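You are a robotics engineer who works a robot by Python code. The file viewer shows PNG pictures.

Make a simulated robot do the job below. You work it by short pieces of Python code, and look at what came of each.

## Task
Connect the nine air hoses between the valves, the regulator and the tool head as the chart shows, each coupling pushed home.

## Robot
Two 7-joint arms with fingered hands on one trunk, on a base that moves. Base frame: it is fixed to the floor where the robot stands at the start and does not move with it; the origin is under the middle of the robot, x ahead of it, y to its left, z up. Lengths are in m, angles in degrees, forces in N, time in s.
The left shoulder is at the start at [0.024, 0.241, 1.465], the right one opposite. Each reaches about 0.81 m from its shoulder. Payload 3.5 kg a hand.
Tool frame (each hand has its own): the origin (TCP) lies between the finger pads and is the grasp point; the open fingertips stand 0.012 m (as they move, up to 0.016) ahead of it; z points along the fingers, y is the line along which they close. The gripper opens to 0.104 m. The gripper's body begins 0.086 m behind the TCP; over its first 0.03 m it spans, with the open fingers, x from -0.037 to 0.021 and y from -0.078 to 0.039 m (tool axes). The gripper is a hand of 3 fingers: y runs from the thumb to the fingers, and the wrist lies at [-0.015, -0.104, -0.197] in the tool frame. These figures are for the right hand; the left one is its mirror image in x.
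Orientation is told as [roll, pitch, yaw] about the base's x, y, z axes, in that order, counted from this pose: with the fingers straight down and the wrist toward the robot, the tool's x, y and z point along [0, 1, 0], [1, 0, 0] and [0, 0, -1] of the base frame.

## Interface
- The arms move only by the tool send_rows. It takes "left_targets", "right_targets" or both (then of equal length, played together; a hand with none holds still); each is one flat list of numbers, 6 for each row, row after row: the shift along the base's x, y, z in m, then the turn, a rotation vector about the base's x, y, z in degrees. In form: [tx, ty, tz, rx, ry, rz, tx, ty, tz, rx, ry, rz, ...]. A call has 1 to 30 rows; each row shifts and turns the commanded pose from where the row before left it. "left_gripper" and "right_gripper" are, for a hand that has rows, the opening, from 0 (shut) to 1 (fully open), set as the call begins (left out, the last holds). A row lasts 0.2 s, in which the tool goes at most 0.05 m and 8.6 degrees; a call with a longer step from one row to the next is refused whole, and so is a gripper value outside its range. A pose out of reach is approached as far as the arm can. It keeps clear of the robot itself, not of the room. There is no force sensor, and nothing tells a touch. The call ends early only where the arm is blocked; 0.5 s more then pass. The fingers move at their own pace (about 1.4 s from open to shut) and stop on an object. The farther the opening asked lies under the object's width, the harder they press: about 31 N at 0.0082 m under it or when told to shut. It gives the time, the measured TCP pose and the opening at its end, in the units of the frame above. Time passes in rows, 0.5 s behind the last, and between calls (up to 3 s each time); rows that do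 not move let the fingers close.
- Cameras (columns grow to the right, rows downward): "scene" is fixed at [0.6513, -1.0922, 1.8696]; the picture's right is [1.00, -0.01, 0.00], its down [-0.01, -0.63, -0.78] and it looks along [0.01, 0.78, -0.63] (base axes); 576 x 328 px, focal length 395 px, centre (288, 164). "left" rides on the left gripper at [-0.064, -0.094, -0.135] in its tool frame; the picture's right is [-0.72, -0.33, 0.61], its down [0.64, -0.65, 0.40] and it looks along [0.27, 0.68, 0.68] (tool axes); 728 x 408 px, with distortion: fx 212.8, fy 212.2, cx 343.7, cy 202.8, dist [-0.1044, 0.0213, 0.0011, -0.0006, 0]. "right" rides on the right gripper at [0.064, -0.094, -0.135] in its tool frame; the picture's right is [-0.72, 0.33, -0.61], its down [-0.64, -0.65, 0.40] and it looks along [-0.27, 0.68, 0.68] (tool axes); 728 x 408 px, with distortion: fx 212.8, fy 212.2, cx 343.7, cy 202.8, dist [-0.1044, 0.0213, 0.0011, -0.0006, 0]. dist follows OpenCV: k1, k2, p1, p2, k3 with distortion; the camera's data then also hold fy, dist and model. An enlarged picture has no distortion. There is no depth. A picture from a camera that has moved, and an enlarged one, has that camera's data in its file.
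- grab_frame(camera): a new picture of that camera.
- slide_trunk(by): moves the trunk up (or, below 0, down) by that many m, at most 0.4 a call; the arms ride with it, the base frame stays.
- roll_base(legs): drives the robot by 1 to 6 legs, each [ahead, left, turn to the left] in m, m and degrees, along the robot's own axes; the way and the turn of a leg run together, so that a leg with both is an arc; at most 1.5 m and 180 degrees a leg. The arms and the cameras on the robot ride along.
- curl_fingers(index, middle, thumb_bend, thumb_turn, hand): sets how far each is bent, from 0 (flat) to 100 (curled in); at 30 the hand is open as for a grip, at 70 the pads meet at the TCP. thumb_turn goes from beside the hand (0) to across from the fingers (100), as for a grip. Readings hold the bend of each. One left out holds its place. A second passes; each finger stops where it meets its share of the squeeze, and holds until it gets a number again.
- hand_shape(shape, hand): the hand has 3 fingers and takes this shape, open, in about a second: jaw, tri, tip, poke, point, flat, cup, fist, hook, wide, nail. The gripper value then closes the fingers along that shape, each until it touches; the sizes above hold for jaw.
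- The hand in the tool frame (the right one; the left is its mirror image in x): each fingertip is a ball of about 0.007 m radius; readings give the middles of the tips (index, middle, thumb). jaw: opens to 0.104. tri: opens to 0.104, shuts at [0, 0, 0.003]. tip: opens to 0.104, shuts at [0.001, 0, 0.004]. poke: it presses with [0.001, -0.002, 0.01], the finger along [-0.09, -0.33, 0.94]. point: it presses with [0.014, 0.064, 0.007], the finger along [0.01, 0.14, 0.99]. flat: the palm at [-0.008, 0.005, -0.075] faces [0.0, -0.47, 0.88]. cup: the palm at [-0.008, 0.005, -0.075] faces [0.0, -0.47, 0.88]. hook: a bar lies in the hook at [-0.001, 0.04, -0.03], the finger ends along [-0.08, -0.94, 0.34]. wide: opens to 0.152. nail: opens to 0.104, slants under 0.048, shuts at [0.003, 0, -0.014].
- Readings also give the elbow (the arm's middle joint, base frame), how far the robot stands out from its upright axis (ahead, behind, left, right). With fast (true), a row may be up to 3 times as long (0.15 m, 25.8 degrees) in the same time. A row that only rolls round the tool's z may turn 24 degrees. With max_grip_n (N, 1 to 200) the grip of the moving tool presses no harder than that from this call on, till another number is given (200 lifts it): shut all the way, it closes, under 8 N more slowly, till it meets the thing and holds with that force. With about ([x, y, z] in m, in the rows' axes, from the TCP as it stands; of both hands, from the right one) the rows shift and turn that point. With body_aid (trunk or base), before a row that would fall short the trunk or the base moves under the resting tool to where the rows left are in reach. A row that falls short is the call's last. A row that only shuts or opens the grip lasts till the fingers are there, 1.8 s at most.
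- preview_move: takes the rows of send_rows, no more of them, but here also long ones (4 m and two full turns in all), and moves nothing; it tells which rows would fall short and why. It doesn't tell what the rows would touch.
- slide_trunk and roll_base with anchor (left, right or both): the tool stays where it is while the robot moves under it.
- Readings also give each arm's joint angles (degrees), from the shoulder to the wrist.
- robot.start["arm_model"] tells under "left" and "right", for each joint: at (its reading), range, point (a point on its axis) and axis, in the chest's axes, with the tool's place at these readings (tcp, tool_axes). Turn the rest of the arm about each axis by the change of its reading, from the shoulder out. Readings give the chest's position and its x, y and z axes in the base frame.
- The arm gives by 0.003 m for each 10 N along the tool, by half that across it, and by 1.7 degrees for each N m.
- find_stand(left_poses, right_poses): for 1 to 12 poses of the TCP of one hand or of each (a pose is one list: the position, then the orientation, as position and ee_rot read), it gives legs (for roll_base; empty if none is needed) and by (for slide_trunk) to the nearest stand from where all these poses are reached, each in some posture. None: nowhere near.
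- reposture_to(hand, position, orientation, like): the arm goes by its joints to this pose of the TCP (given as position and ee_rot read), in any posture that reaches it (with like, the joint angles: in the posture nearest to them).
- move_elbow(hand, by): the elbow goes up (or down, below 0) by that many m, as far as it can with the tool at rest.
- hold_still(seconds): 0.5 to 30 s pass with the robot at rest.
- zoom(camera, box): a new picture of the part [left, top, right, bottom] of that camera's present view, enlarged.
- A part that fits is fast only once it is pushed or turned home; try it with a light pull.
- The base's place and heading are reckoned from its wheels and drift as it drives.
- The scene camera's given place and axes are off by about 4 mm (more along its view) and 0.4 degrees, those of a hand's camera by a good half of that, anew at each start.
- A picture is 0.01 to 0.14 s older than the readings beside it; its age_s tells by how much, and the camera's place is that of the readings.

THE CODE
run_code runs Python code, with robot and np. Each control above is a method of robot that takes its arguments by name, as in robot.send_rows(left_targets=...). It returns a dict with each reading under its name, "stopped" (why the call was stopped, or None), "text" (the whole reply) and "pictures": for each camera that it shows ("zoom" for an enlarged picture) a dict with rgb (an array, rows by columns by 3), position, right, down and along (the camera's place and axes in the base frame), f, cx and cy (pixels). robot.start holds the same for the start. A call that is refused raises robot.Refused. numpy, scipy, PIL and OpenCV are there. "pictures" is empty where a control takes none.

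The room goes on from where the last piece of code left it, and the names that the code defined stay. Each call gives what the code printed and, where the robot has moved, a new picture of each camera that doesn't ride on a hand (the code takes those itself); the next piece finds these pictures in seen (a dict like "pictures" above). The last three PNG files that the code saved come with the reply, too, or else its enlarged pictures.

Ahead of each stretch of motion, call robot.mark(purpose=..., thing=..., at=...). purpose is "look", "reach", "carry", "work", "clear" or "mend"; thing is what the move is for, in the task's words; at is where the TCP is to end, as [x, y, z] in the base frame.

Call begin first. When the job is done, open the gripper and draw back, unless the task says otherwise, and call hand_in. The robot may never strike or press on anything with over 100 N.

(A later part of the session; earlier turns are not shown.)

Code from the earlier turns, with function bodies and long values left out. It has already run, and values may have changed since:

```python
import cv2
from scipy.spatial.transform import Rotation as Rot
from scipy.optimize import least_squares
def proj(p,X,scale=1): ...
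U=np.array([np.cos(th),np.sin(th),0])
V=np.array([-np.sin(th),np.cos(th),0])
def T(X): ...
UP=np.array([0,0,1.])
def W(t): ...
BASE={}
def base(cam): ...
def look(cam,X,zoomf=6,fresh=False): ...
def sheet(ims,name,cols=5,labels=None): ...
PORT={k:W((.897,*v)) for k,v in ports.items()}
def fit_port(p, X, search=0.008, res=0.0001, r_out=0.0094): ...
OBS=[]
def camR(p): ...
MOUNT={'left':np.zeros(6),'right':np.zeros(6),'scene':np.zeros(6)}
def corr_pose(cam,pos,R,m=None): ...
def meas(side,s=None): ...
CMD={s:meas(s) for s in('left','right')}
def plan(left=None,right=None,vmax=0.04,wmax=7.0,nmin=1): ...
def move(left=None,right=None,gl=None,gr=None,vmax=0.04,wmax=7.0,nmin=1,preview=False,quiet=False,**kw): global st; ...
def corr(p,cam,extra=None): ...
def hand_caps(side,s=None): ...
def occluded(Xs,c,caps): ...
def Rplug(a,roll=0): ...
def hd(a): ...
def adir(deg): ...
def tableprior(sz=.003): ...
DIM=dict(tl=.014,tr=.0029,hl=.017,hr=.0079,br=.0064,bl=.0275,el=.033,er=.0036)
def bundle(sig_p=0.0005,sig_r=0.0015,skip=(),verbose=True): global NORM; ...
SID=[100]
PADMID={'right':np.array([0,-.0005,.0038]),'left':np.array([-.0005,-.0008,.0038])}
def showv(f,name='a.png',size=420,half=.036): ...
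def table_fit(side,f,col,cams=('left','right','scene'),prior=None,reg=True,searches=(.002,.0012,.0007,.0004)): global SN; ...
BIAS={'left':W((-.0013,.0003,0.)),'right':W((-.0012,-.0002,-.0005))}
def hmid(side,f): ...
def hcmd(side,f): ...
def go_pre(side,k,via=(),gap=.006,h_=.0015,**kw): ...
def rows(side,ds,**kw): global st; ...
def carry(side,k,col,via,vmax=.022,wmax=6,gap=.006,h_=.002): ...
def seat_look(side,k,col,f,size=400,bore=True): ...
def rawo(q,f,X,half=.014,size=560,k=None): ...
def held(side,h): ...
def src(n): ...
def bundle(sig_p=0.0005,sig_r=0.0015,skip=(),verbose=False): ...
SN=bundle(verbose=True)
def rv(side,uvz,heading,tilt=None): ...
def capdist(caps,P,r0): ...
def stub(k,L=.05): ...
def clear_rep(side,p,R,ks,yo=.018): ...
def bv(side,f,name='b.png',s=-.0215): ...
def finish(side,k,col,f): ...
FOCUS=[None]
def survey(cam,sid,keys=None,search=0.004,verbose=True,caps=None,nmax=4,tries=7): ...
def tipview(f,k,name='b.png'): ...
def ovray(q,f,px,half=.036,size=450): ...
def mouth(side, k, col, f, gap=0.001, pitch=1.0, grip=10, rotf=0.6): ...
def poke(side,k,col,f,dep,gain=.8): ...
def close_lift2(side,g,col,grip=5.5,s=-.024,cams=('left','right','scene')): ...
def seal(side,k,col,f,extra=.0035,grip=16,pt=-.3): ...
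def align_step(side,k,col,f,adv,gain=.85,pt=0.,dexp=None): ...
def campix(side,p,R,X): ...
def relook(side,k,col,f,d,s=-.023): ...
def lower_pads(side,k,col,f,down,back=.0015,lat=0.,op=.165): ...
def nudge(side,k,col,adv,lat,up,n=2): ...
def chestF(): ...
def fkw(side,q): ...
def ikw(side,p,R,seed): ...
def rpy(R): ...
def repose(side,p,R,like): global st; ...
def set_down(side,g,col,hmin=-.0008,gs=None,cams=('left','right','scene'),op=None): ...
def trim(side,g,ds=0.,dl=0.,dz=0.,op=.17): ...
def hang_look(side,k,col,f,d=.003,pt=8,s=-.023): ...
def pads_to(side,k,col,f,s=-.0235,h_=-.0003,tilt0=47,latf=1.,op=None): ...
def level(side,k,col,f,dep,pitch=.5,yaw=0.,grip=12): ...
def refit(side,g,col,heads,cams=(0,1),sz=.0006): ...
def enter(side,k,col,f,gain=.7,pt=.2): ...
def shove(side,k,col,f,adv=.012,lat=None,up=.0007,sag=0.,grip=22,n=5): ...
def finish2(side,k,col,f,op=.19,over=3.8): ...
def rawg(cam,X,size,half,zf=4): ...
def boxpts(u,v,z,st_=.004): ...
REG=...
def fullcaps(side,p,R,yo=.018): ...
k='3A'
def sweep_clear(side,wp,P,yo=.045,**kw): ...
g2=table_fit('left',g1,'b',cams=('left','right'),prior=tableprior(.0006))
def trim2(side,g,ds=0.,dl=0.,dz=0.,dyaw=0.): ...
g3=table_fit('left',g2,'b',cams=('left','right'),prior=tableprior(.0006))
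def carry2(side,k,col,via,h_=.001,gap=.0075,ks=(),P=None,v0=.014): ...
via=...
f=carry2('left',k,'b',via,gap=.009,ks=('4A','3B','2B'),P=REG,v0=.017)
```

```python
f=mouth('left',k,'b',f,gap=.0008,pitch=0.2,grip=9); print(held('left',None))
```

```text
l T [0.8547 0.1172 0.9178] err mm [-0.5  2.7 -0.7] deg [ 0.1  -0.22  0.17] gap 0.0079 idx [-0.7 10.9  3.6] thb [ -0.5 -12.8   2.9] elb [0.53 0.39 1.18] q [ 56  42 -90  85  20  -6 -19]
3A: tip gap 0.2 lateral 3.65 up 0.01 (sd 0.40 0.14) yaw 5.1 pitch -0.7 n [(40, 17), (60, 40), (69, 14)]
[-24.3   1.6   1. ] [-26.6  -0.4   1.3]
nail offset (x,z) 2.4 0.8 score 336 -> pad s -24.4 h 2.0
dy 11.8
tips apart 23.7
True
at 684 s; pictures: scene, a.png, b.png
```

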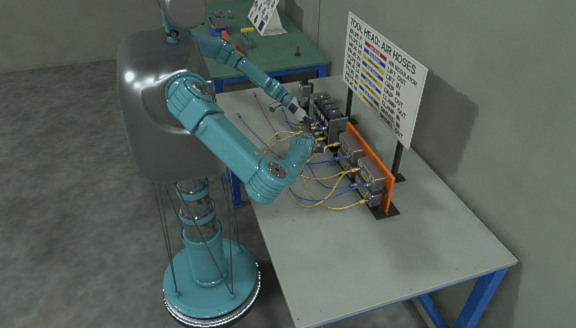

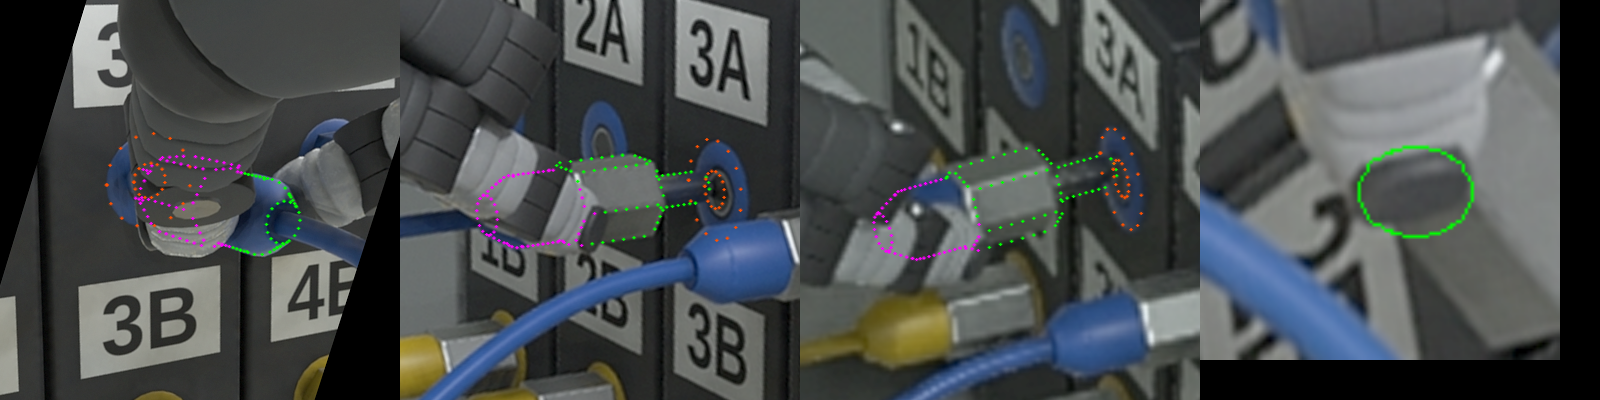

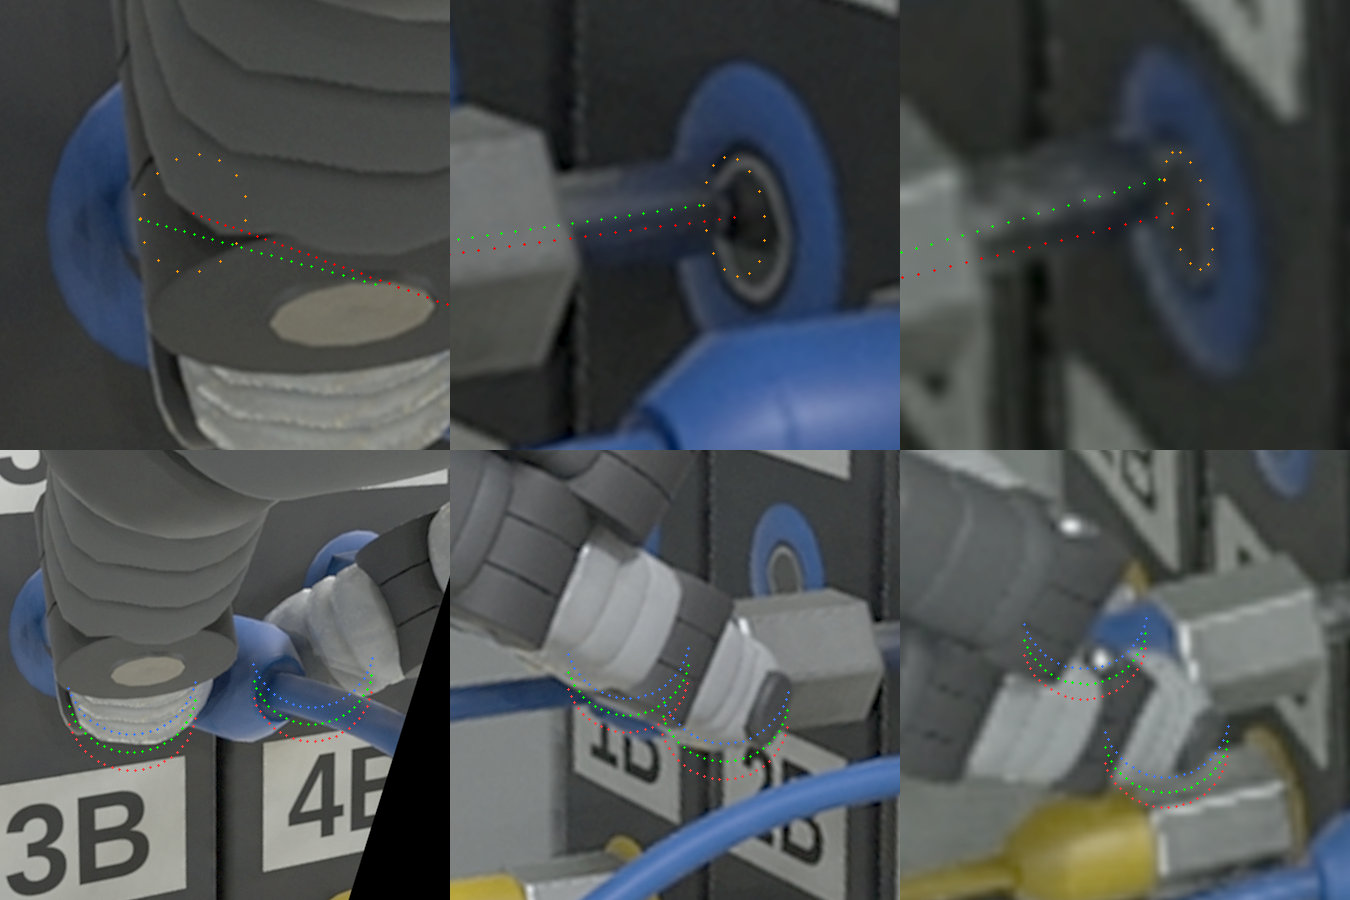

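```python
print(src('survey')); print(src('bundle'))
for i in range(SID[0]-3,SID[0]+1):
    print(i,[ (o[0],o[1],o[2]) if isinstance(o,tuple) else None for o in OBS if (o[0] if isinstance(o,tuple) else o.get('sid'))=='m%d'%i][:1], {c_:np.round(SN.get(('m%d'%i,c_),np.zeros(6))*1000,2).tolist() for c_ in('left','right')})
print(type(OBS[-1]), (OBS[-1].keys() if isinstance(OBS[-1],dict) else len(OBS[-1])))
```

```text
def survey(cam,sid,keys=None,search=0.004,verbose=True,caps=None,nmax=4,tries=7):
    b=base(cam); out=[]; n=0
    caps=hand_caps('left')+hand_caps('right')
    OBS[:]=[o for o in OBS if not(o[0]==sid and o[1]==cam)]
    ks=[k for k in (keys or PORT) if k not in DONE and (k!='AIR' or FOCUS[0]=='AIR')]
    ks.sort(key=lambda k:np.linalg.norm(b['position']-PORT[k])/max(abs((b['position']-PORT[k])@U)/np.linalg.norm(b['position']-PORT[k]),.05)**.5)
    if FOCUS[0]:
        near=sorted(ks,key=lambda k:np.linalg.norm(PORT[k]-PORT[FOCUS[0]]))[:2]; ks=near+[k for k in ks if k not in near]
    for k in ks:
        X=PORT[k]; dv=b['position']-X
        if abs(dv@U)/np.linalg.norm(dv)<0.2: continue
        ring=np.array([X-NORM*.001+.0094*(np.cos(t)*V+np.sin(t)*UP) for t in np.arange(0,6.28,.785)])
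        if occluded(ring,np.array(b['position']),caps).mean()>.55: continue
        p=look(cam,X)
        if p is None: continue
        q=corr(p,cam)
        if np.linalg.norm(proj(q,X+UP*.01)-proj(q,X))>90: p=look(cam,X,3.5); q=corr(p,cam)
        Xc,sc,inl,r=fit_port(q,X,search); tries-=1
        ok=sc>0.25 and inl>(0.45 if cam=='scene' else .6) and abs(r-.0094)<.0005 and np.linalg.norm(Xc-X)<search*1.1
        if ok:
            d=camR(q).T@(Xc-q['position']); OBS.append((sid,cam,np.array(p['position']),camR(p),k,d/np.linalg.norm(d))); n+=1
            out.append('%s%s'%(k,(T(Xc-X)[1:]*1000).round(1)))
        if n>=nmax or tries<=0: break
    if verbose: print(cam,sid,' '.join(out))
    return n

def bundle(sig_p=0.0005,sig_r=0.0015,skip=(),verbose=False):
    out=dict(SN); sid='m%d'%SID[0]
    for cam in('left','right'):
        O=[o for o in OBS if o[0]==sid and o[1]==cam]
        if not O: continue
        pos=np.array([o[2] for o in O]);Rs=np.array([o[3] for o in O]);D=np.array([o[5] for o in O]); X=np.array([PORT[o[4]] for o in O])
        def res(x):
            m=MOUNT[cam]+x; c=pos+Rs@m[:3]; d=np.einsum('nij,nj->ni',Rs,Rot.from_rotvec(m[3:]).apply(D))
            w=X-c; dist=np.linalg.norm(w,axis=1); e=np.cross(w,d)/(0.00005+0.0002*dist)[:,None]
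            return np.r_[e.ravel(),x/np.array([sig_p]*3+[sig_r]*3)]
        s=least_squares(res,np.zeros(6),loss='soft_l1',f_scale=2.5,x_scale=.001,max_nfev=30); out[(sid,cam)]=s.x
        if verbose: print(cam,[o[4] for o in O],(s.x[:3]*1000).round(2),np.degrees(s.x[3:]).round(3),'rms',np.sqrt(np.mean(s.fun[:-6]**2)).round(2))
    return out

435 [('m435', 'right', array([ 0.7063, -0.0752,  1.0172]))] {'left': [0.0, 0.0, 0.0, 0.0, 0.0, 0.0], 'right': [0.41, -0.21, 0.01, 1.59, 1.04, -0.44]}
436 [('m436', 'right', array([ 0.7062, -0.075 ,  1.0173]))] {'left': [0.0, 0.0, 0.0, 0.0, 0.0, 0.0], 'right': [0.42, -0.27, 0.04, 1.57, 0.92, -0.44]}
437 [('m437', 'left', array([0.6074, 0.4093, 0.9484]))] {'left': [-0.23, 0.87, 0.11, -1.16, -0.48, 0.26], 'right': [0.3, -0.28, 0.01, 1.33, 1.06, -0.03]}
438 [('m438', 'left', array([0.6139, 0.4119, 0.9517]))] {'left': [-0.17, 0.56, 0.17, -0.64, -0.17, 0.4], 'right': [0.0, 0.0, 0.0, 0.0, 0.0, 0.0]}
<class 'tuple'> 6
at 684 s; pictures: none, as the robot has not moved
```

```python
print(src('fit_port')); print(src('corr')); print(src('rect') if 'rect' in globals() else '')
def facerect(q,X,hv=.02,hz=.02,res=.0001,off=0.):
    L=np.cross(UP,NORM); a=np.arange(-hv,hv+1e-9,res); b=np.arange(-hz,hz+1e-9,res)
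    G=X+NORM*off-a[None,:,None]*L-b[:,None,None]*UP
    uv=proj(q,G.reshape(-1,3)).reshape(len(b),len(a),2).astype(np.float32); return cv2.remap(q['rgb'],uv[...,0],uv[...,1],cv2.INTER_CUBIC)
ims=[]
for kk in ('3A','2A','1A','P'):
    p=look('right',PORT[kk]); q=corr(p,'right',SN[('m437','right')]); Xc,sc,inl,r=fit_port(q,PORT[kk],.003); print(kk,(T(Xc-PORT[kk])*1000).round(2),round(sc,2),round(inl,2),round(r,5))
    ims.append(facerect(q,PORT[kk]+UP*.012,.02,.03))
sheet(ims,'a.png',4)
print([(o[1],o[4]) for o in OBS if o[0] in('m437','m438','m436')])
```

```text
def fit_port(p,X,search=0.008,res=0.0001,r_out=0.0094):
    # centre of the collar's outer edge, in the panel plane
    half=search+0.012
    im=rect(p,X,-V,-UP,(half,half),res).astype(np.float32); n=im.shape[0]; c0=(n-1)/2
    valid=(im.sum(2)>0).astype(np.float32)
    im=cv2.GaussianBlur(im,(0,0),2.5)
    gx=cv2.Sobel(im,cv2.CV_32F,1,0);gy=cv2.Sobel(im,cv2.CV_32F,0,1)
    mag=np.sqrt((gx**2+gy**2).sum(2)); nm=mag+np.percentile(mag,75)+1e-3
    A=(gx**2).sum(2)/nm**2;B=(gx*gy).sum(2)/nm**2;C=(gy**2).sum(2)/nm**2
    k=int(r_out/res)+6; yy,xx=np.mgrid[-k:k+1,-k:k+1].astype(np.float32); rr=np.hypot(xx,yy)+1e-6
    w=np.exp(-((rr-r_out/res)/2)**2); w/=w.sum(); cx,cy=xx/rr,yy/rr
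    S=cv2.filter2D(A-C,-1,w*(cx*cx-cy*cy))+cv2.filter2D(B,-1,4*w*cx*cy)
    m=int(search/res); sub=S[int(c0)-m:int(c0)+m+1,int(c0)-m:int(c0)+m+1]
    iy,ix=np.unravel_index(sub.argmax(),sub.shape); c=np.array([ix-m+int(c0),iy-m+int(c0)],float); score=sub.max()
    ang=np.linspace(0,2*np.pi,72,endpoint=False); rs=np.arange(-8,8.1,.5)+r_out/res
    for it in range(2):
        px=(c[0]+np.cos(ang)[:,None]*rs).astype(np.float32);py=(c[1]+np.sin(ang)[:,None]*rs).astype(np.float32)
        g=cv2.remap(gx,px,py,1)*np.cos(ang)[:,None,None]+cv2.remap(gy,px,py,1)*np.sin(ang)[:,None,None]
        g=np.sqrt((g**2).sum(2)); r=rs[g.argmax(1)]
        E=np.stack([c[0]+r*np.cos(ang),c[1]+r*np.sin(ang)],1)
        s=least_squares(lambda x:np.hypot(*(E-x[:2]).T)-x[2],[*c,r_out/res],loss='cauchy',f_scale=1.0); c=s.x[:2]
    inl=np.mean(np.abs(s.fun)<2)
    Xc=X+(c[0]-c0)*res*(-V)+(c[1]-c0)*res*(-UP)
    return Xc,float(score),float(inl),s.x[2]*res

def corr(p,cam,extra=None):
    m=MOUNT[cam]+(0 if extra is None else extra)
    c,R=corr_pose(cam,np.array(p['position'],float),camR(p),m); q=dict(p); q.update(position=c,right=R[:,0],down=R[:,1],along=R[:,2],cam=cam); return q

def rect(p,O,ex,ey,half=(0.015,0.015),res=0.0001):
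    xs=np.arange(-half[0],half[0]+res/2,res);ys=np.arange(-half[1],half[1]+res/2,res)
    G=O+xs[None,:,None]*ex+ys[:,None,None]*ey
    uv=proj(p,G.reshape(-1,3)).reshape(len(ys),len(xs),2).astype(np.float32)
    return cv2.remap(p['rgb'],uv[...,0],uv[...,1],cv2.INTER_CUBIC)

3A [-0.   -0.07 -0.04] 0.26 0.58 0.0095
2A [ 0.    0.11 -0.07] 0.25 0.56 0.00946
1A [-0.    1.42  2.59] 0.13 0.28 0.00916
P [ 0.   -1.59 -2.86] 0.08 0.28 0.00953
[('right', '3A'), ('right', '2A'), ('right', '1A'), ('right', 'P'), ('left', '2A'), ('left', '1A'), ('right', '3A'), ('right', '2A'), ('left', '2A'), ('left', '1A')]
at 684 s; pictures: a.png
```

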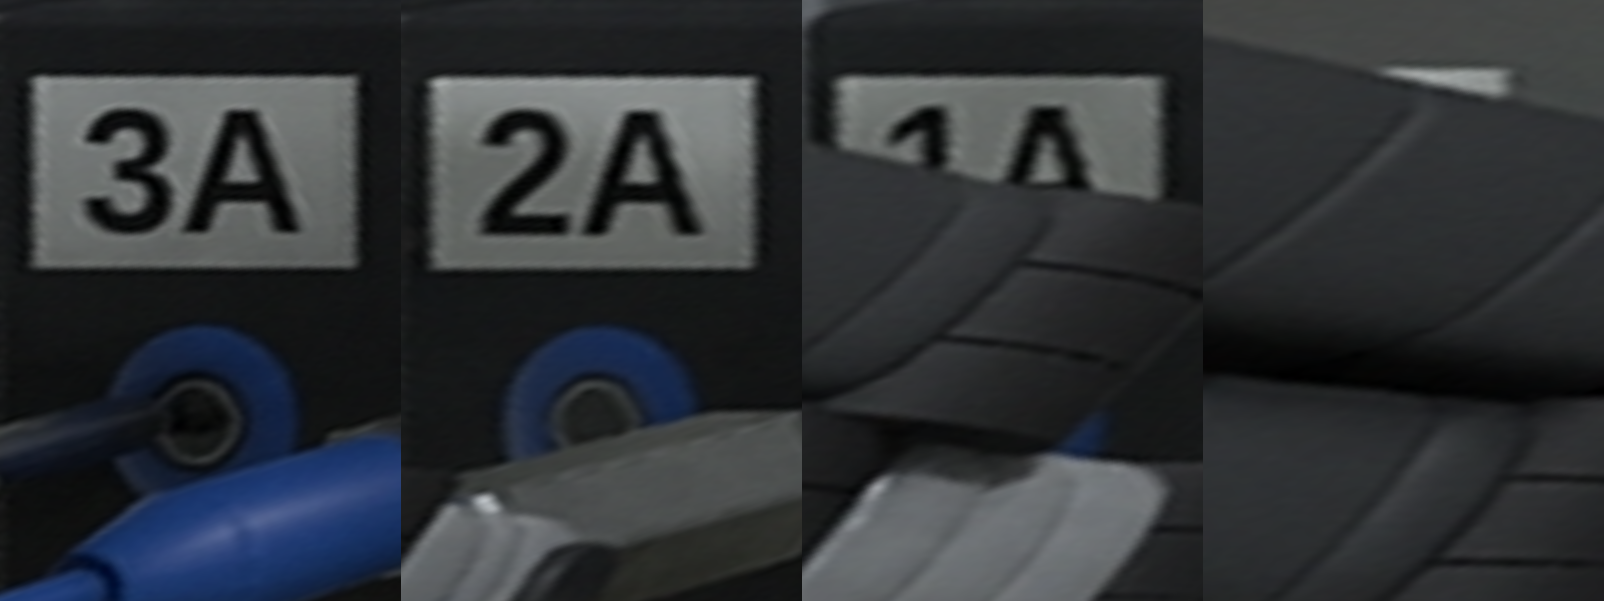

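```python
if 'bundle_v1' not in globals(): bundle_v1=bundle
def bundle(sig_p=0.0005,sig_r=0.0015,skip=(),verbose=False):
    out=bundle_v1(sig_p,sig_r,skip,verbose); sid='m%d'%SID[0]
    for cam in('left','right'):
        if (sid,cam) in out and any(o[0]==sid and o[1]==cam for o in OBS): continue
        O=[o for o in OBS if o[1]==cam and o[0]!=sid and (o[0],cam) in out]
        b=BASE.get(cam)
        if O and b is not None and np.linalg.norm(O[-1][2]-np.array(b['position']))<.0012: out[(sid,cam)]=out[(O[-1][0],cam)]; print(cam,'keeps',O[-1][0])
        else: print(cam,'unregistered')
    return out
def mlook(side,k,col,f,bore=False):
    f=seat_look(side,k,col,f,bore=bore)
    X=PORT[k]-NORM*.004; sheet([np.clip(255*(rawo(q,f,X,half=.013,size=450,k=k)/255.)**.75,0,255).astype(np.uint8) for q in f['vs']]+bv(side,f,name=None,s=-.023),'b.png',3); return f
f=mlook('left',k,'b',dict(c=PORT[k]-NORM*(DIM['tl']+.0005)+V*.0012+UP*.0005,R=Rplug(NORM,np.arctan2(f['R'][2,1],f['R'][2,2]))))
```

```text
right keeps m437
3A: tip gap 1.3 lateral 2.91 up 0.89 (sd 0.30 0.11) yaw 3.0 pitch -0.1 n [(41, 20), (59, 34), (65, 33)]
[-23.2   0.9   0.6] [-25.4  -1.2   0.9]
nail offset (x,z) 2.2 -0.6 score 339 -> pad s -23.8 h 2.3
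dy 11.8
at 684 s; pictures: a.png, b.png
```

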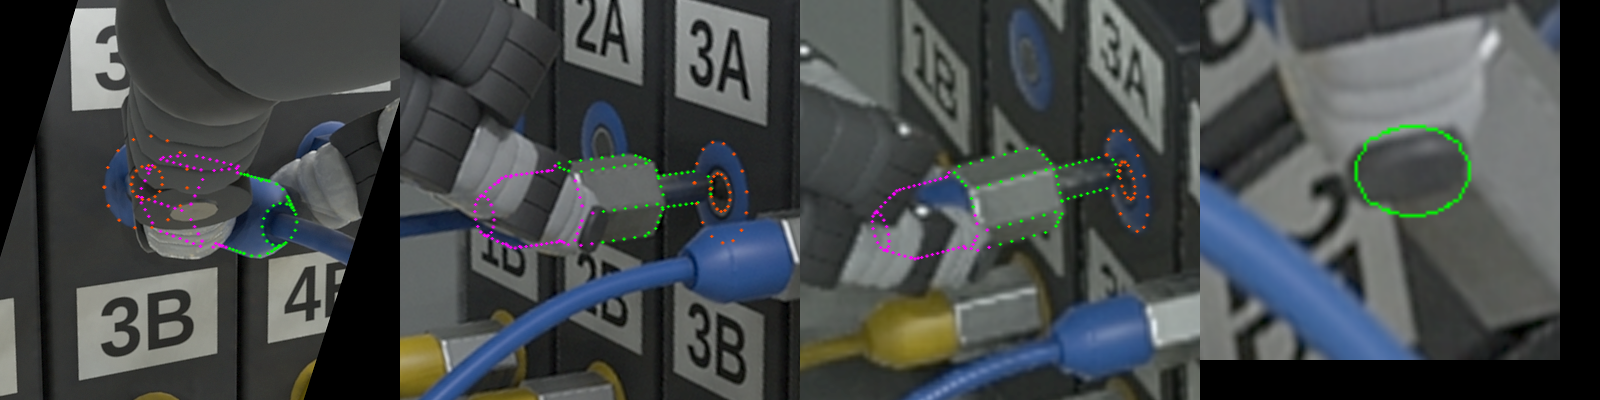

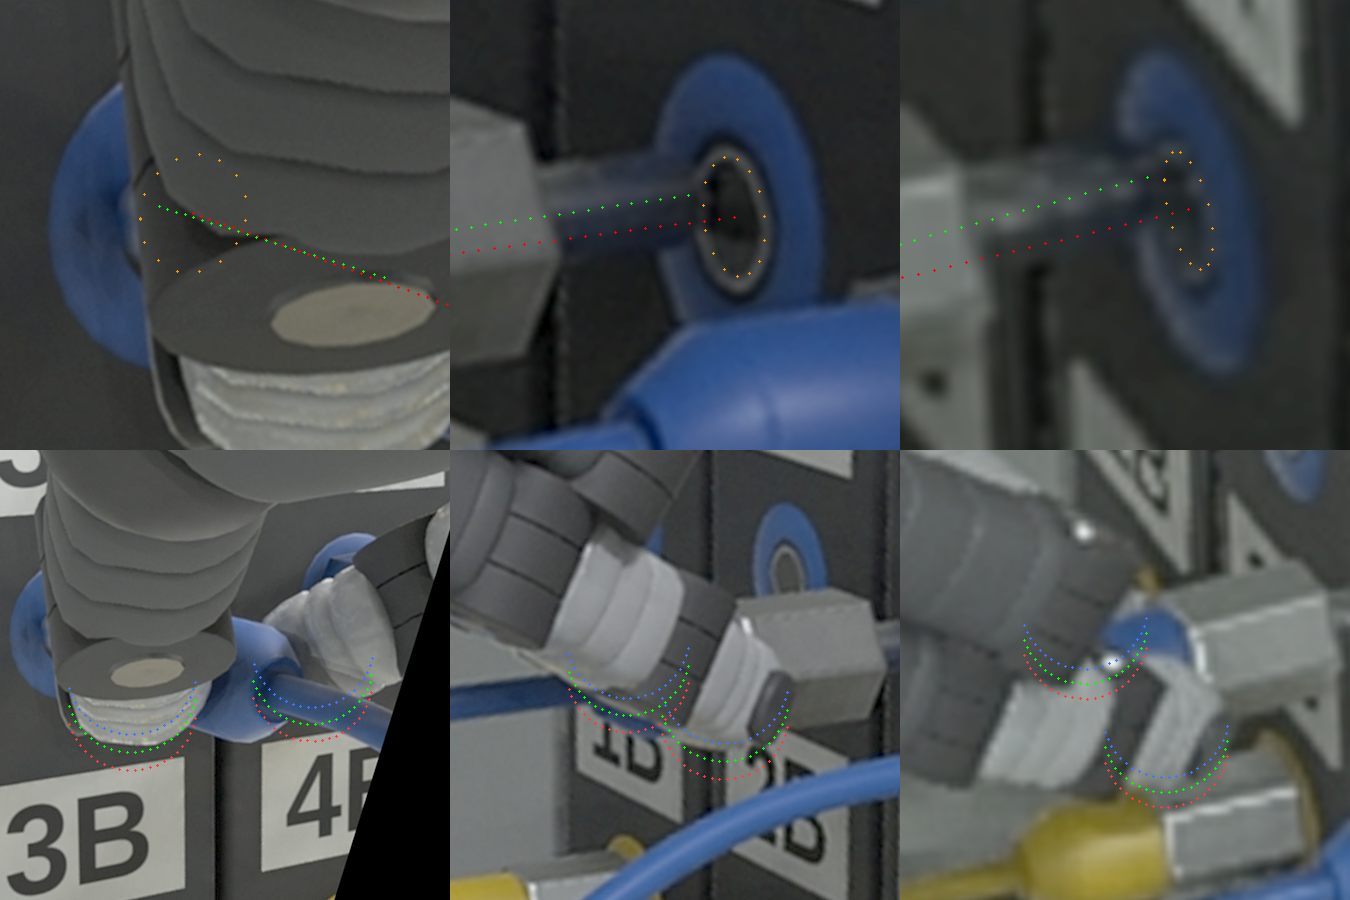

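```python
ff=dict(f); ff['c']=f['c']-V*.0007
f=mouth('left',k,'b',ff,gap=.001,pitch=0.2,grip=9,rotf=.7); print(held('left',None))
```

```text
l T [0.8536 0.1162 0.9166] err mm [-1.8  2.4 -1. ] deg [0.09 0.01 0.2 ] gap 0.0079 idx [-0.7 10.9  3.6] thb [ -0.5 -12.8   2.9] elb [0.53 0.39 1.19] q [ 59  42 -93  83  21  -3 -19]
3A: tip gap 1.7 lateral 0.30 up -1.37 (sd 0.29 0.11) yaw 0.2 pitch 0.3 n [(41, 18), (61, 49), (71, 37)]
[-24.1   0.    1.4] [-24.6  -1.4   2.5]
nail offset (x,z) 1.6 0.6 score 366 -> pad s -23.7 h 2.4
dy 11.8
tips apart 23.7
True
at 685 s; pictures: scene, a.png, b.png
```

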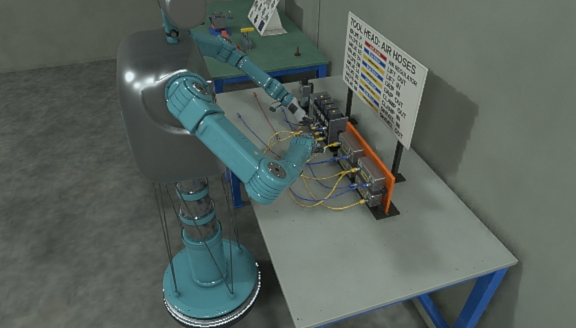

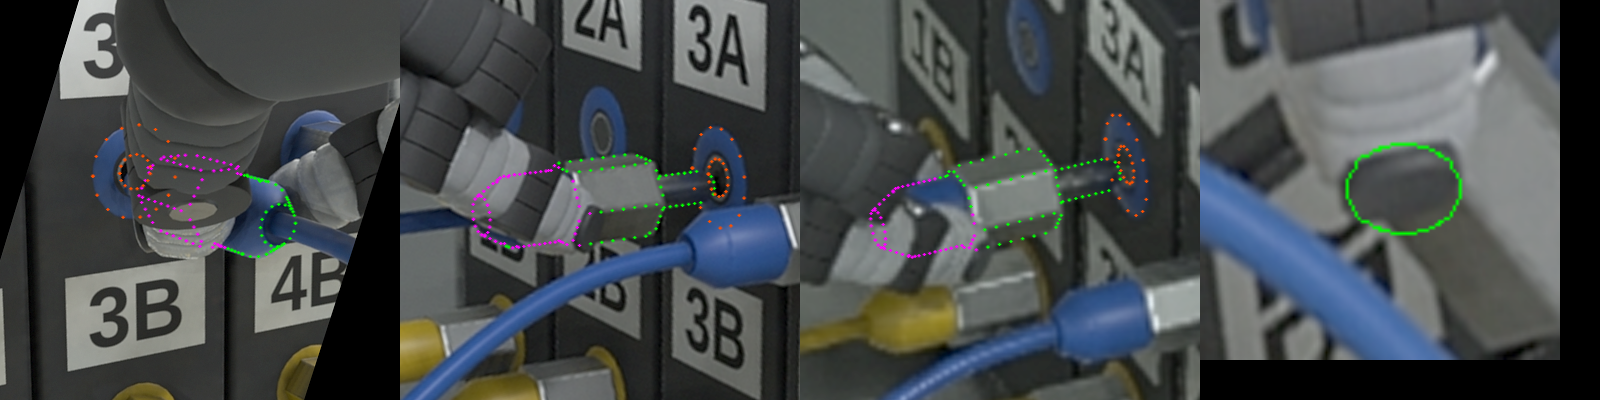

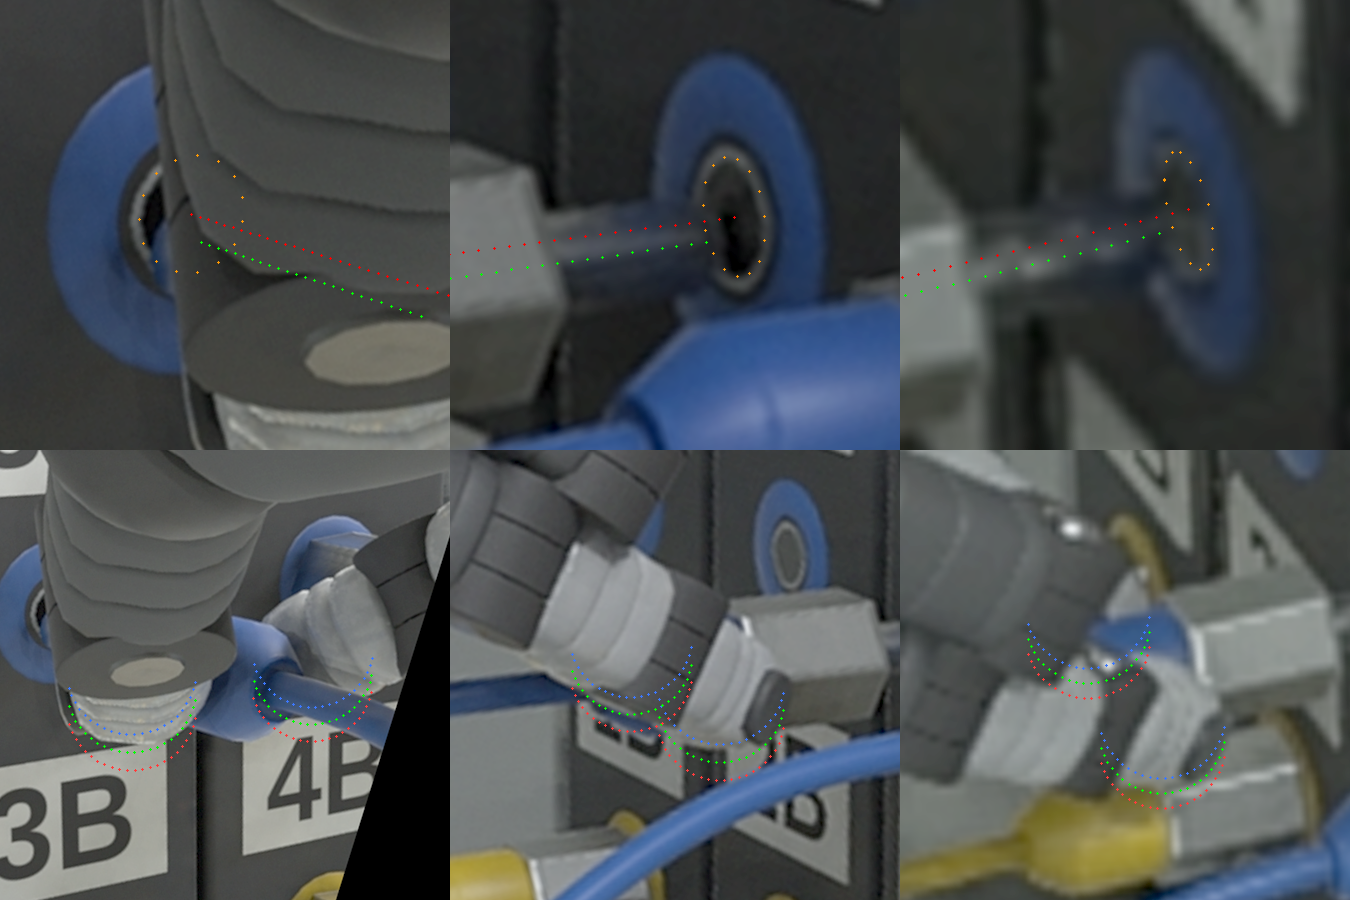

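```python
f=poke('left',k,'b',f,.0016,gain=.7)
```

```text
l T [0.8569 0.1141 0.9179] err mm [-1.8  0.6 -0.7] deg [ 0.08 -0.09  0.2 ] gap 0.0088 idx [-0.7 10.9  3.6] thb [ -0.5 -12.8   2.9] elb [0.53 0.39 1.19] q [ 60  41 -94  83  21  -3 -19]
3A: tip gap -1.3 lateral -0.67 up 0.32 (sd 0.29 0.12) yaw 1.0 pitch -0.8 n [(38, 18), (60, 40), (69, 40)]
[-23.5  -0.9   0.6] [-24.4  -0.1   1.1]
nail offset (x,z) 2.0 -0.4 score 370 -> pad s -24.3 h 2.2
dy 11.8
tips apart 23.7
True
at 686 s; pictures: scene, a.png, b.png
```

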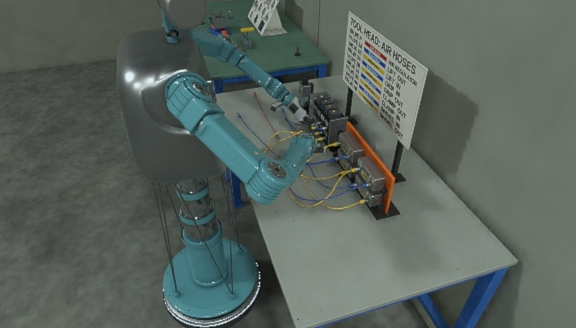

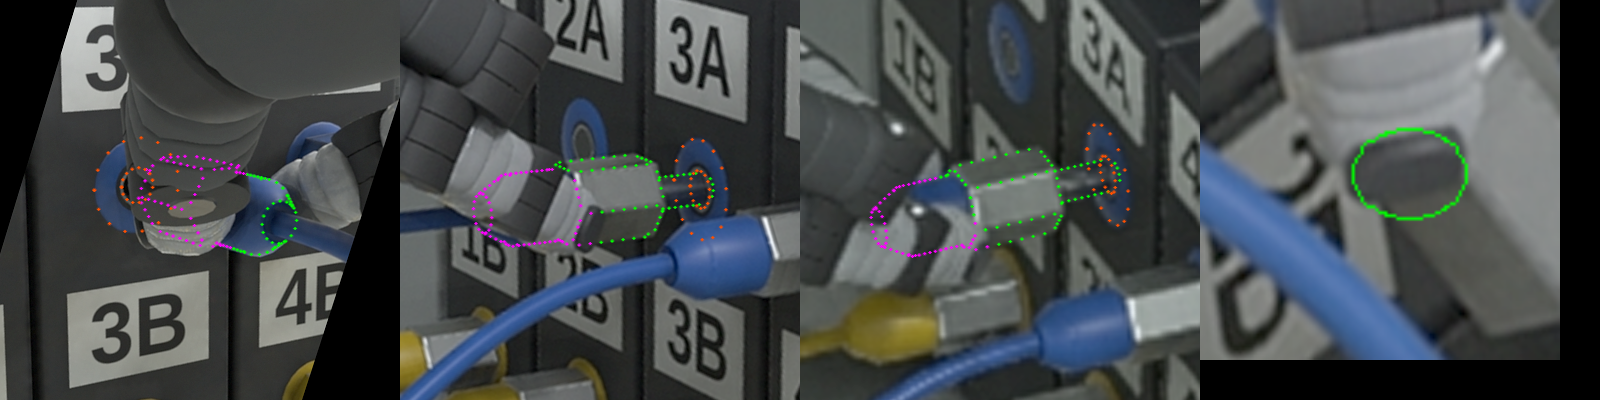

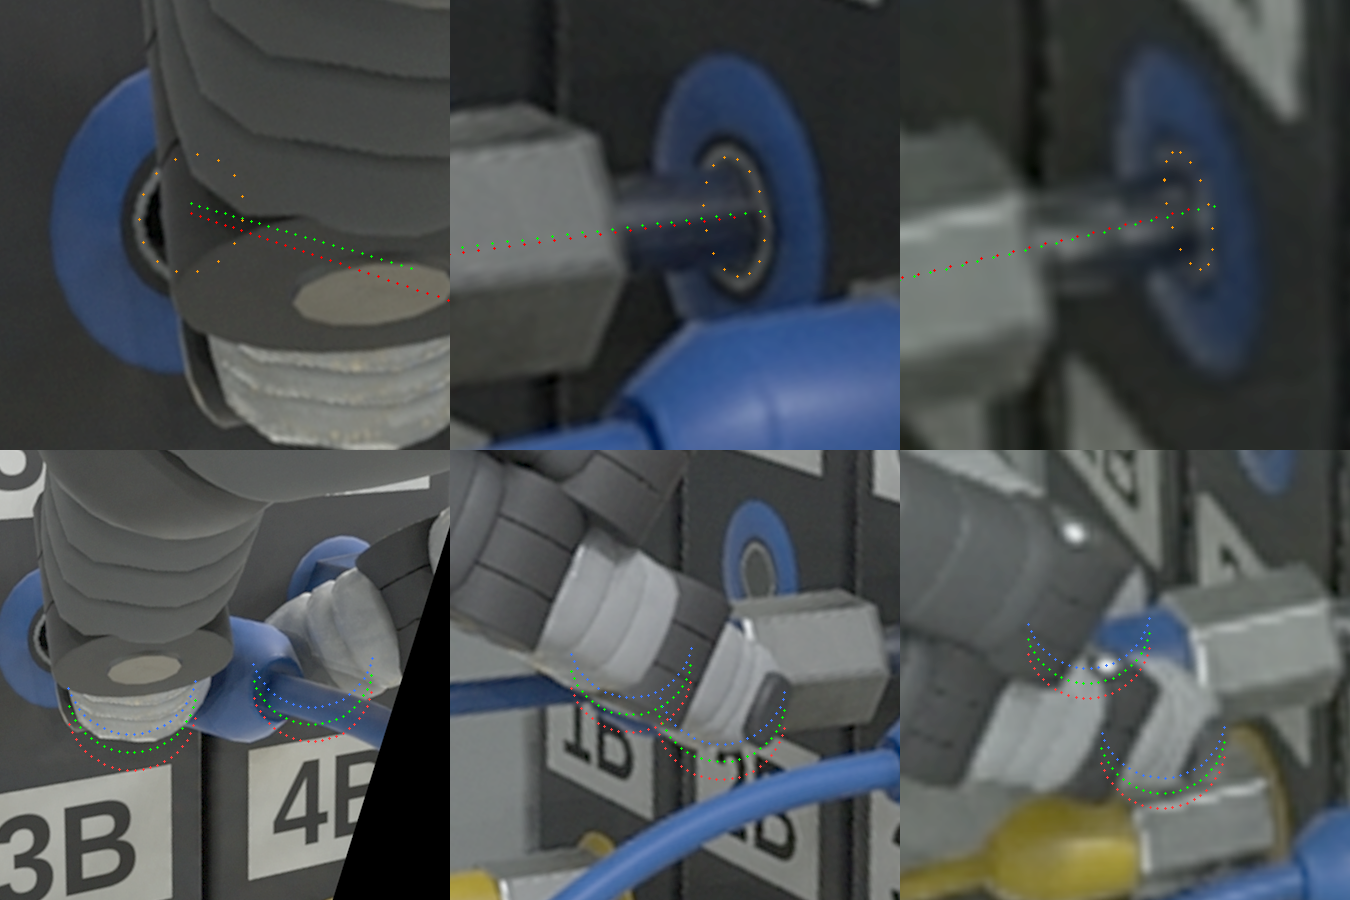

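```python
rows('left',[NORM*.001+V*.0008])
d=(NORM*.0042+V*.0004+UP*.0003)/2
rows('left',[np.zeros(3),d,d],left_gripper=0.,max_grip_n=15)
f=relook('left',k,'b',f,.005)
```

```text
l T [0.8574 0.1144 0.9168] err mm [-2.3  0.  -1.8] deg [ 0.08 -0.09  0.2 ] gap 0.0088 idx [-0.7 10.9  3.6] thb [ -0.5 -12.8   2.9] elb [0.53 0.39 1.19] q [ 60  41 -94  83  21  -2 -18]
l T [0.8591 0.1153 0.9172] err mm [-4.8  0.6 -1.7] deg [0.09 0.01 0.2 ] gap 0.0072 idx [-1.3 10.4  3.7] thb [  0.3 -11.7   3.1] elb [0.54 0.38 1.19] q [ 60  41 -95  82  22  -2 -18]
right unregistered
3A: tip gap -5.4 lateral 0.04 up 0.33 (sd 0.19 0.14) yaw 1.3 pitch 1.4 n [(34, 15), (67, 23), (74, 24)]
[-26.4  -0.5   1.3] [-23.2   0.6   2.8]
nail offset (x,z) 2.6 -0.2 score 376 -> pad s -25.5 h 3.4
dy 11.8
tips apart 22.2
depth 5.4 True
at 687 s; pictures: scene, a.png, b.png
```

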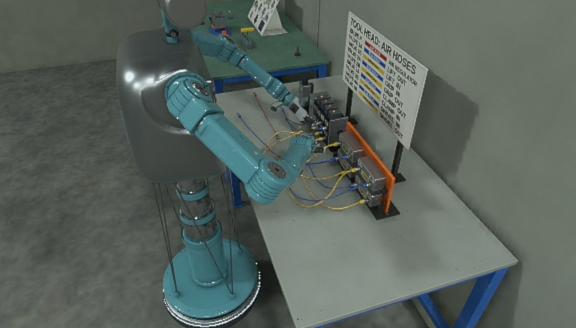

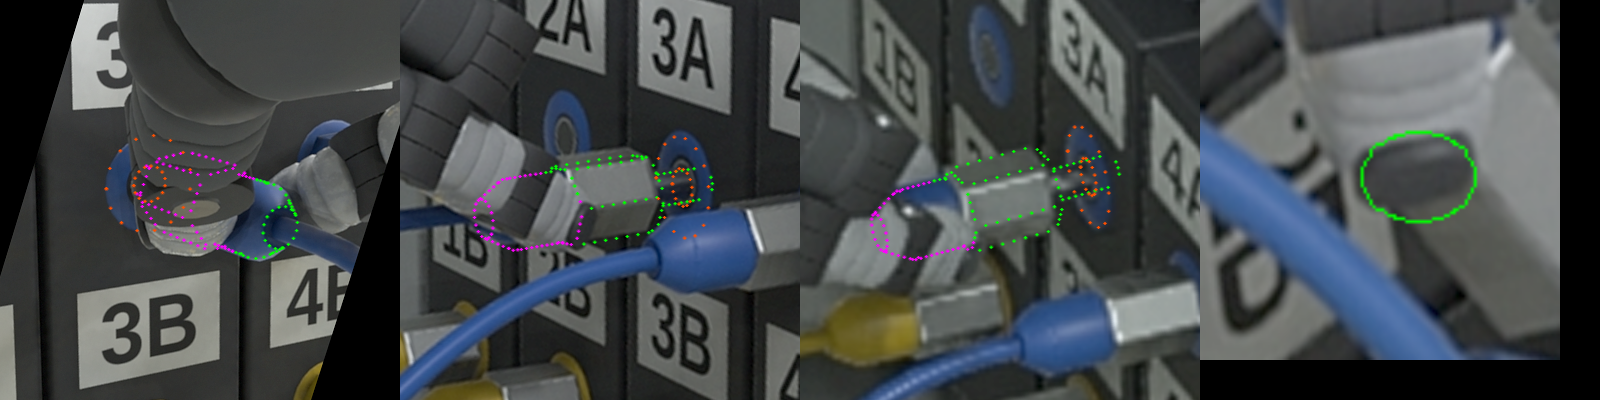

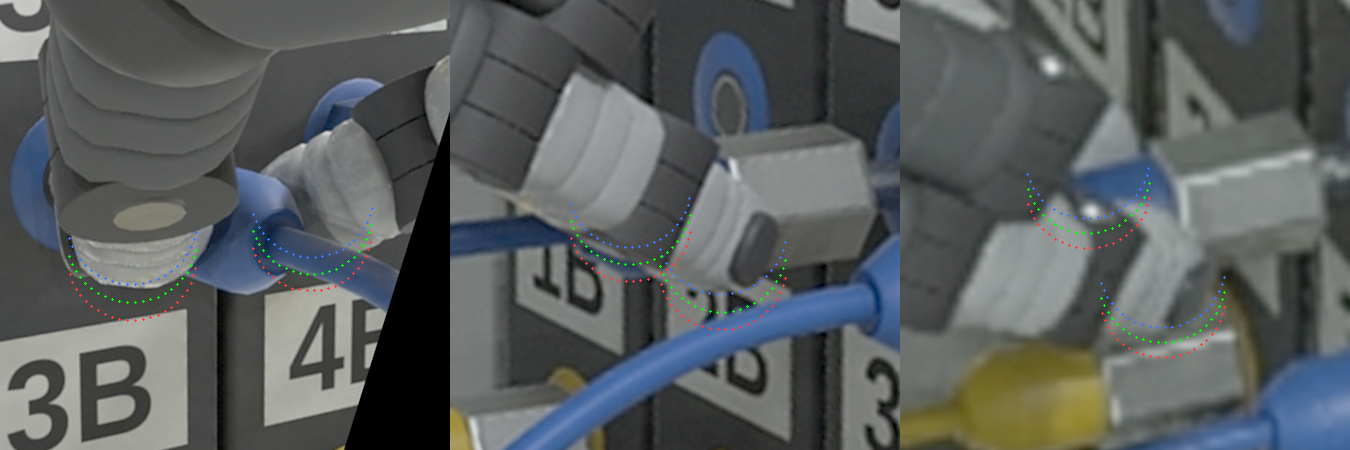

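```python
LAB={}
def labX(kk): return PORT[kk]+UP*.0248+NORM*.0003
def lastcorr(cam):
    O=[o for o in OBS if o[1]==cam and (o[0],cam) in SN]; b=BASE.get(cam) or base(cam)
    return SN[(O[-1][0],cam)] if O and np.linalg.norm(O[-1][2]-np.array(b['position']))<.004 else None
def labtex(q,kk,m=0.):
    im=facerect(q,labX(kk),.0185+m,.0115+m,.0002); return cv2.GaussianBlur(cv2.cvtColor(im,cv2.COLOR_RGB2GRAY).astype(np.float32),(0,0),1.5)
def labmatch(q,kk,m=.004):
    S=cv2.matchTemplate(labtex(q,kk,m),LAB[kk],cv2.TM_CCOEFF_NORMED); iy,ix=np.unravel_index(S.argmax(),S.shape)
    if not(0<iy<S.shape[0]-1 and 0<ix<S.shape[1]-1): return None,0
    sub=lambda a,b,c:(a-c)/(2*(a-2*b+c)); dx=ix+sub(*S[iy,ix-1:ix+2])-(S.shape[1]-1)/2; dy=iy+sub(*S[iy-1:iy+2,ix])-(S.shape[0]-1)/2
    return labX(kk)-np.cross(UP,NORM)*dx*.0002-UP*dy*.0002,float(S.max())
def LM(n): return labX(n[4:]) if n.startswith('lab_') else PORT[n]
if 'survey_v1' not in globals(): survey_v1=survey
def survey(cam,sid,keys=None,search=.004,verbose=True,caps=None,nmax=4,tries=7):
    n=survey_v1(cam,sid,keys,search,verbose,caps,nmax,tries); b=BASE.get(cam) or base(cam)
    if n<3:
        cp=hand_caps('left')+hand_caps('right'); got=0
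        for kk in sorted(LAB,key=lambda kk:np.linalg.norm(PORT[kk]-PORT[FOCUS[0] or kk])):
            X=labX(kk); dv=b['position']-X
            if abs(dv@U)/np.linalg.norm(dv)<.2: continue
            if occluded(np.array([X+V*a+UP*c for a in(-.014,0,.014) for c in(-.007,.007)]),np.array(b['position']),cp).mean()>.2: continue
            p=look(cam,X,4.5)
            if p is None: continue
            q=corr(p,cam); Xc,sc=labmatch(q,kk)
            if verbose: print('lab',kk,round(sc,3),None if Xc is None else (T(Xc-X)*1000).round(2))
            if sc>.92:
                d=camR(q).T@(Xc-q['position']); OBS.append((sid,cam,np.array(p['position']),camR(p),'lab_'+kk,d/np.linalg.norm(d))); n+=1; got+=1
            if n>=3: break
    return n
def bundle(sig_p=0.0005,sig_r=0.0015,skip=(),verbose=False):
    out=dict(SN); sid='m%d'%SID[0]
    for cam in('left','right'):
        O=[o for o in OBS if o[0]==sid and o[1]==cam]
        if not O:
            lc=lastcorr(cam); print(cam,'unregistered' if lc is None else 'keeps last')
            if lc is not None: out[(sid,cam)]=lc
            continue
        pos=np.array([o[2] for o in O]);Rs=np.array([o[3] for o in O]);D=np.array([o[5] for o in O]); X=np.array([LM(o[4]) for o in O])
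        def res(x):
            m=MOUNT[cam]+x; c=pos+Rs@m[:3]; d=np.einsum('nij,nj->ni',Rs,Rot.from_rotvec(m[3:]).apply(D))
            w=X-c; dist=np.linalg.norm(w,axis=1); e=np.cross(w,d)/(0.00005+0.0002*dist)[:,None]
            return np.r_[e.ravel(),x/np.array([sig_p]*3+[sig_r]*3)]
        s=least_squares(res,np.zeros(6),loss='soft_l1',f_scale=2.5,x_scale=.001,max_nfev=30); out[(sid,cam)]=s.x
        if verbose: print(cam,[o[4] for o in O],(s.x[:3]*1000).round(2),np.degrees(s.x[3:]).round(3),'rms',np.sqrt(np.mean(s.fun[:-6]**2)).round(2))
    return out
# register the right camera on the half-hidden rings, then store the labels
SID[0]+=1; sid='m%d'%SID[0]; lc=lastcorr('right'); print(lc is not None)
for kk in ('3A','2A'):
    p=look('right',PORT[kk]); q=corr(p,'right',lc); Xc,sc,inl,r=fit_port(q,PORT[kk],.002); print(kk,(T(Xc-PORT[kk])*1000).round(2),round(sc,2),round(inl,2),round(r,5))
    d=camR(q).T@(Xc-q['position']); OBS.append((sid,'right',np.array(p['position']),camR(p),kk,d/np.linalg.norm(d)))
survey_v1('left',sid)
SN=bundle(verbose=True)
ims=[]
for cam in('right','left'):
  for kk in ('4A','3A','2A','1A','P'):
    p=look(cam,labX(kk),4.5)
    ims.append(facerect(corr(p,cam,SN[(sid,cam)]),labX(kk),.024,.016,.00015) if p is not None else np.zeros((214,321,3),np.uint8))
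sheet(ims,'a.png',5)
```

```text
True
3A [0.   1.77 1.09] 0.21 0.62 0.0096
2A [0.   1.84 1.32] 0.23 0.54 0.00958
left m443 2A[1.1 0. ] 1A[1. 0.]
left ['2A', '1A'] [-0.27 -0.64  0.38] [ 0.069 -0.028  0.005] rms 0.1
right ['3A', '2A'] [-0.2  -0.13 -0.02] [ 0.045 -0.063 -0.012] rms 0.29
at 687 s; pictures: a.png
```

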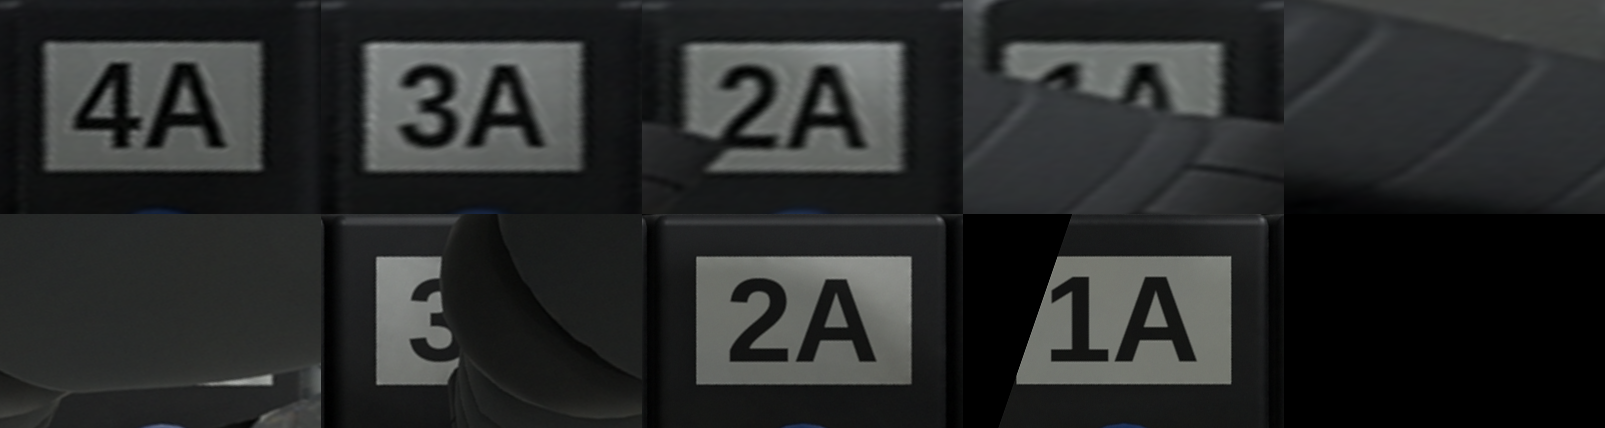

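```python
def labX(kk): return PORT[kk]+UP*.0248-NORM*.00035
def store(cam,kk,sid=None):
    sid=sid or 'm%d'%SID[0]; p=look(cam,labX(kk),4.5); LAB[kk]=labtex(corr(p,cam,SN[(sid,cam)]),kk)
store('right','4A'); store('right','3A'); store('left','2A')
def lastcorr(cam):
    O=[o for o in OBS if o[1]==cam and (o[0],cam) in SN]; b=BASE.get(cam) or base(cam)
    if not O or np.linalg.norm(O[-1][2]-np.array(b['position']))>.003: return None
    o=O[-1]; c,R=corr_pose(cam,o[2],o[3],MOUNT[cam]+SN[(o[0],cam)]); Rb=camR(b)
    return np.r_[Rb.T@(c-np.array(b['position'])),Rot.from_matrix(Rb.T@R).as_rotvec()]-MOUNT[cam]
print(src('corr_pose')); print(lastcorr('right')*1000,SN[(sid,'right')]*1000)
f=relook('left',k,'b',f,.0045); print([(o[1],o[4]) for o in OBS if o[0]=='m%d'%SID[0]])
```

```text
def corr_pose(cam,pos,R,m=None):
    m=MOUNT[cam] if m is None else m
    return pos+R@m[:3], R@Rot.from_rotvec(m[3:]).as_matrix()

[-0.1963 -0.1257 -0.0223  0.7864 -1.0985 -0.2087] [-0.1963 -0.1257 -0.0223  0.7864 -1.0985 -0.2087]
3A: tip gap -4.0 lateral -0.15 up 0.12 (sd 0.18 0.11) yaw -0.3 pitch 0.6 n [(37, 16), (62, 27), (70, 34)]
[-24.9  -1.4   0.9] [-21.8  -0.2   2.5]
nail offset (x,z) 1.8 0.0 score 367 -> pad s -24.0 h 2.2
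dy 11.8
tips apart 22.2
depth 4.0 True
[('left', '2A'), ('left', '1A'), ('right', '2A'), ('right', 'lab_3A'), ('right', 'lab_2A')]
at 687 s; pictures: a.png, b.png
```

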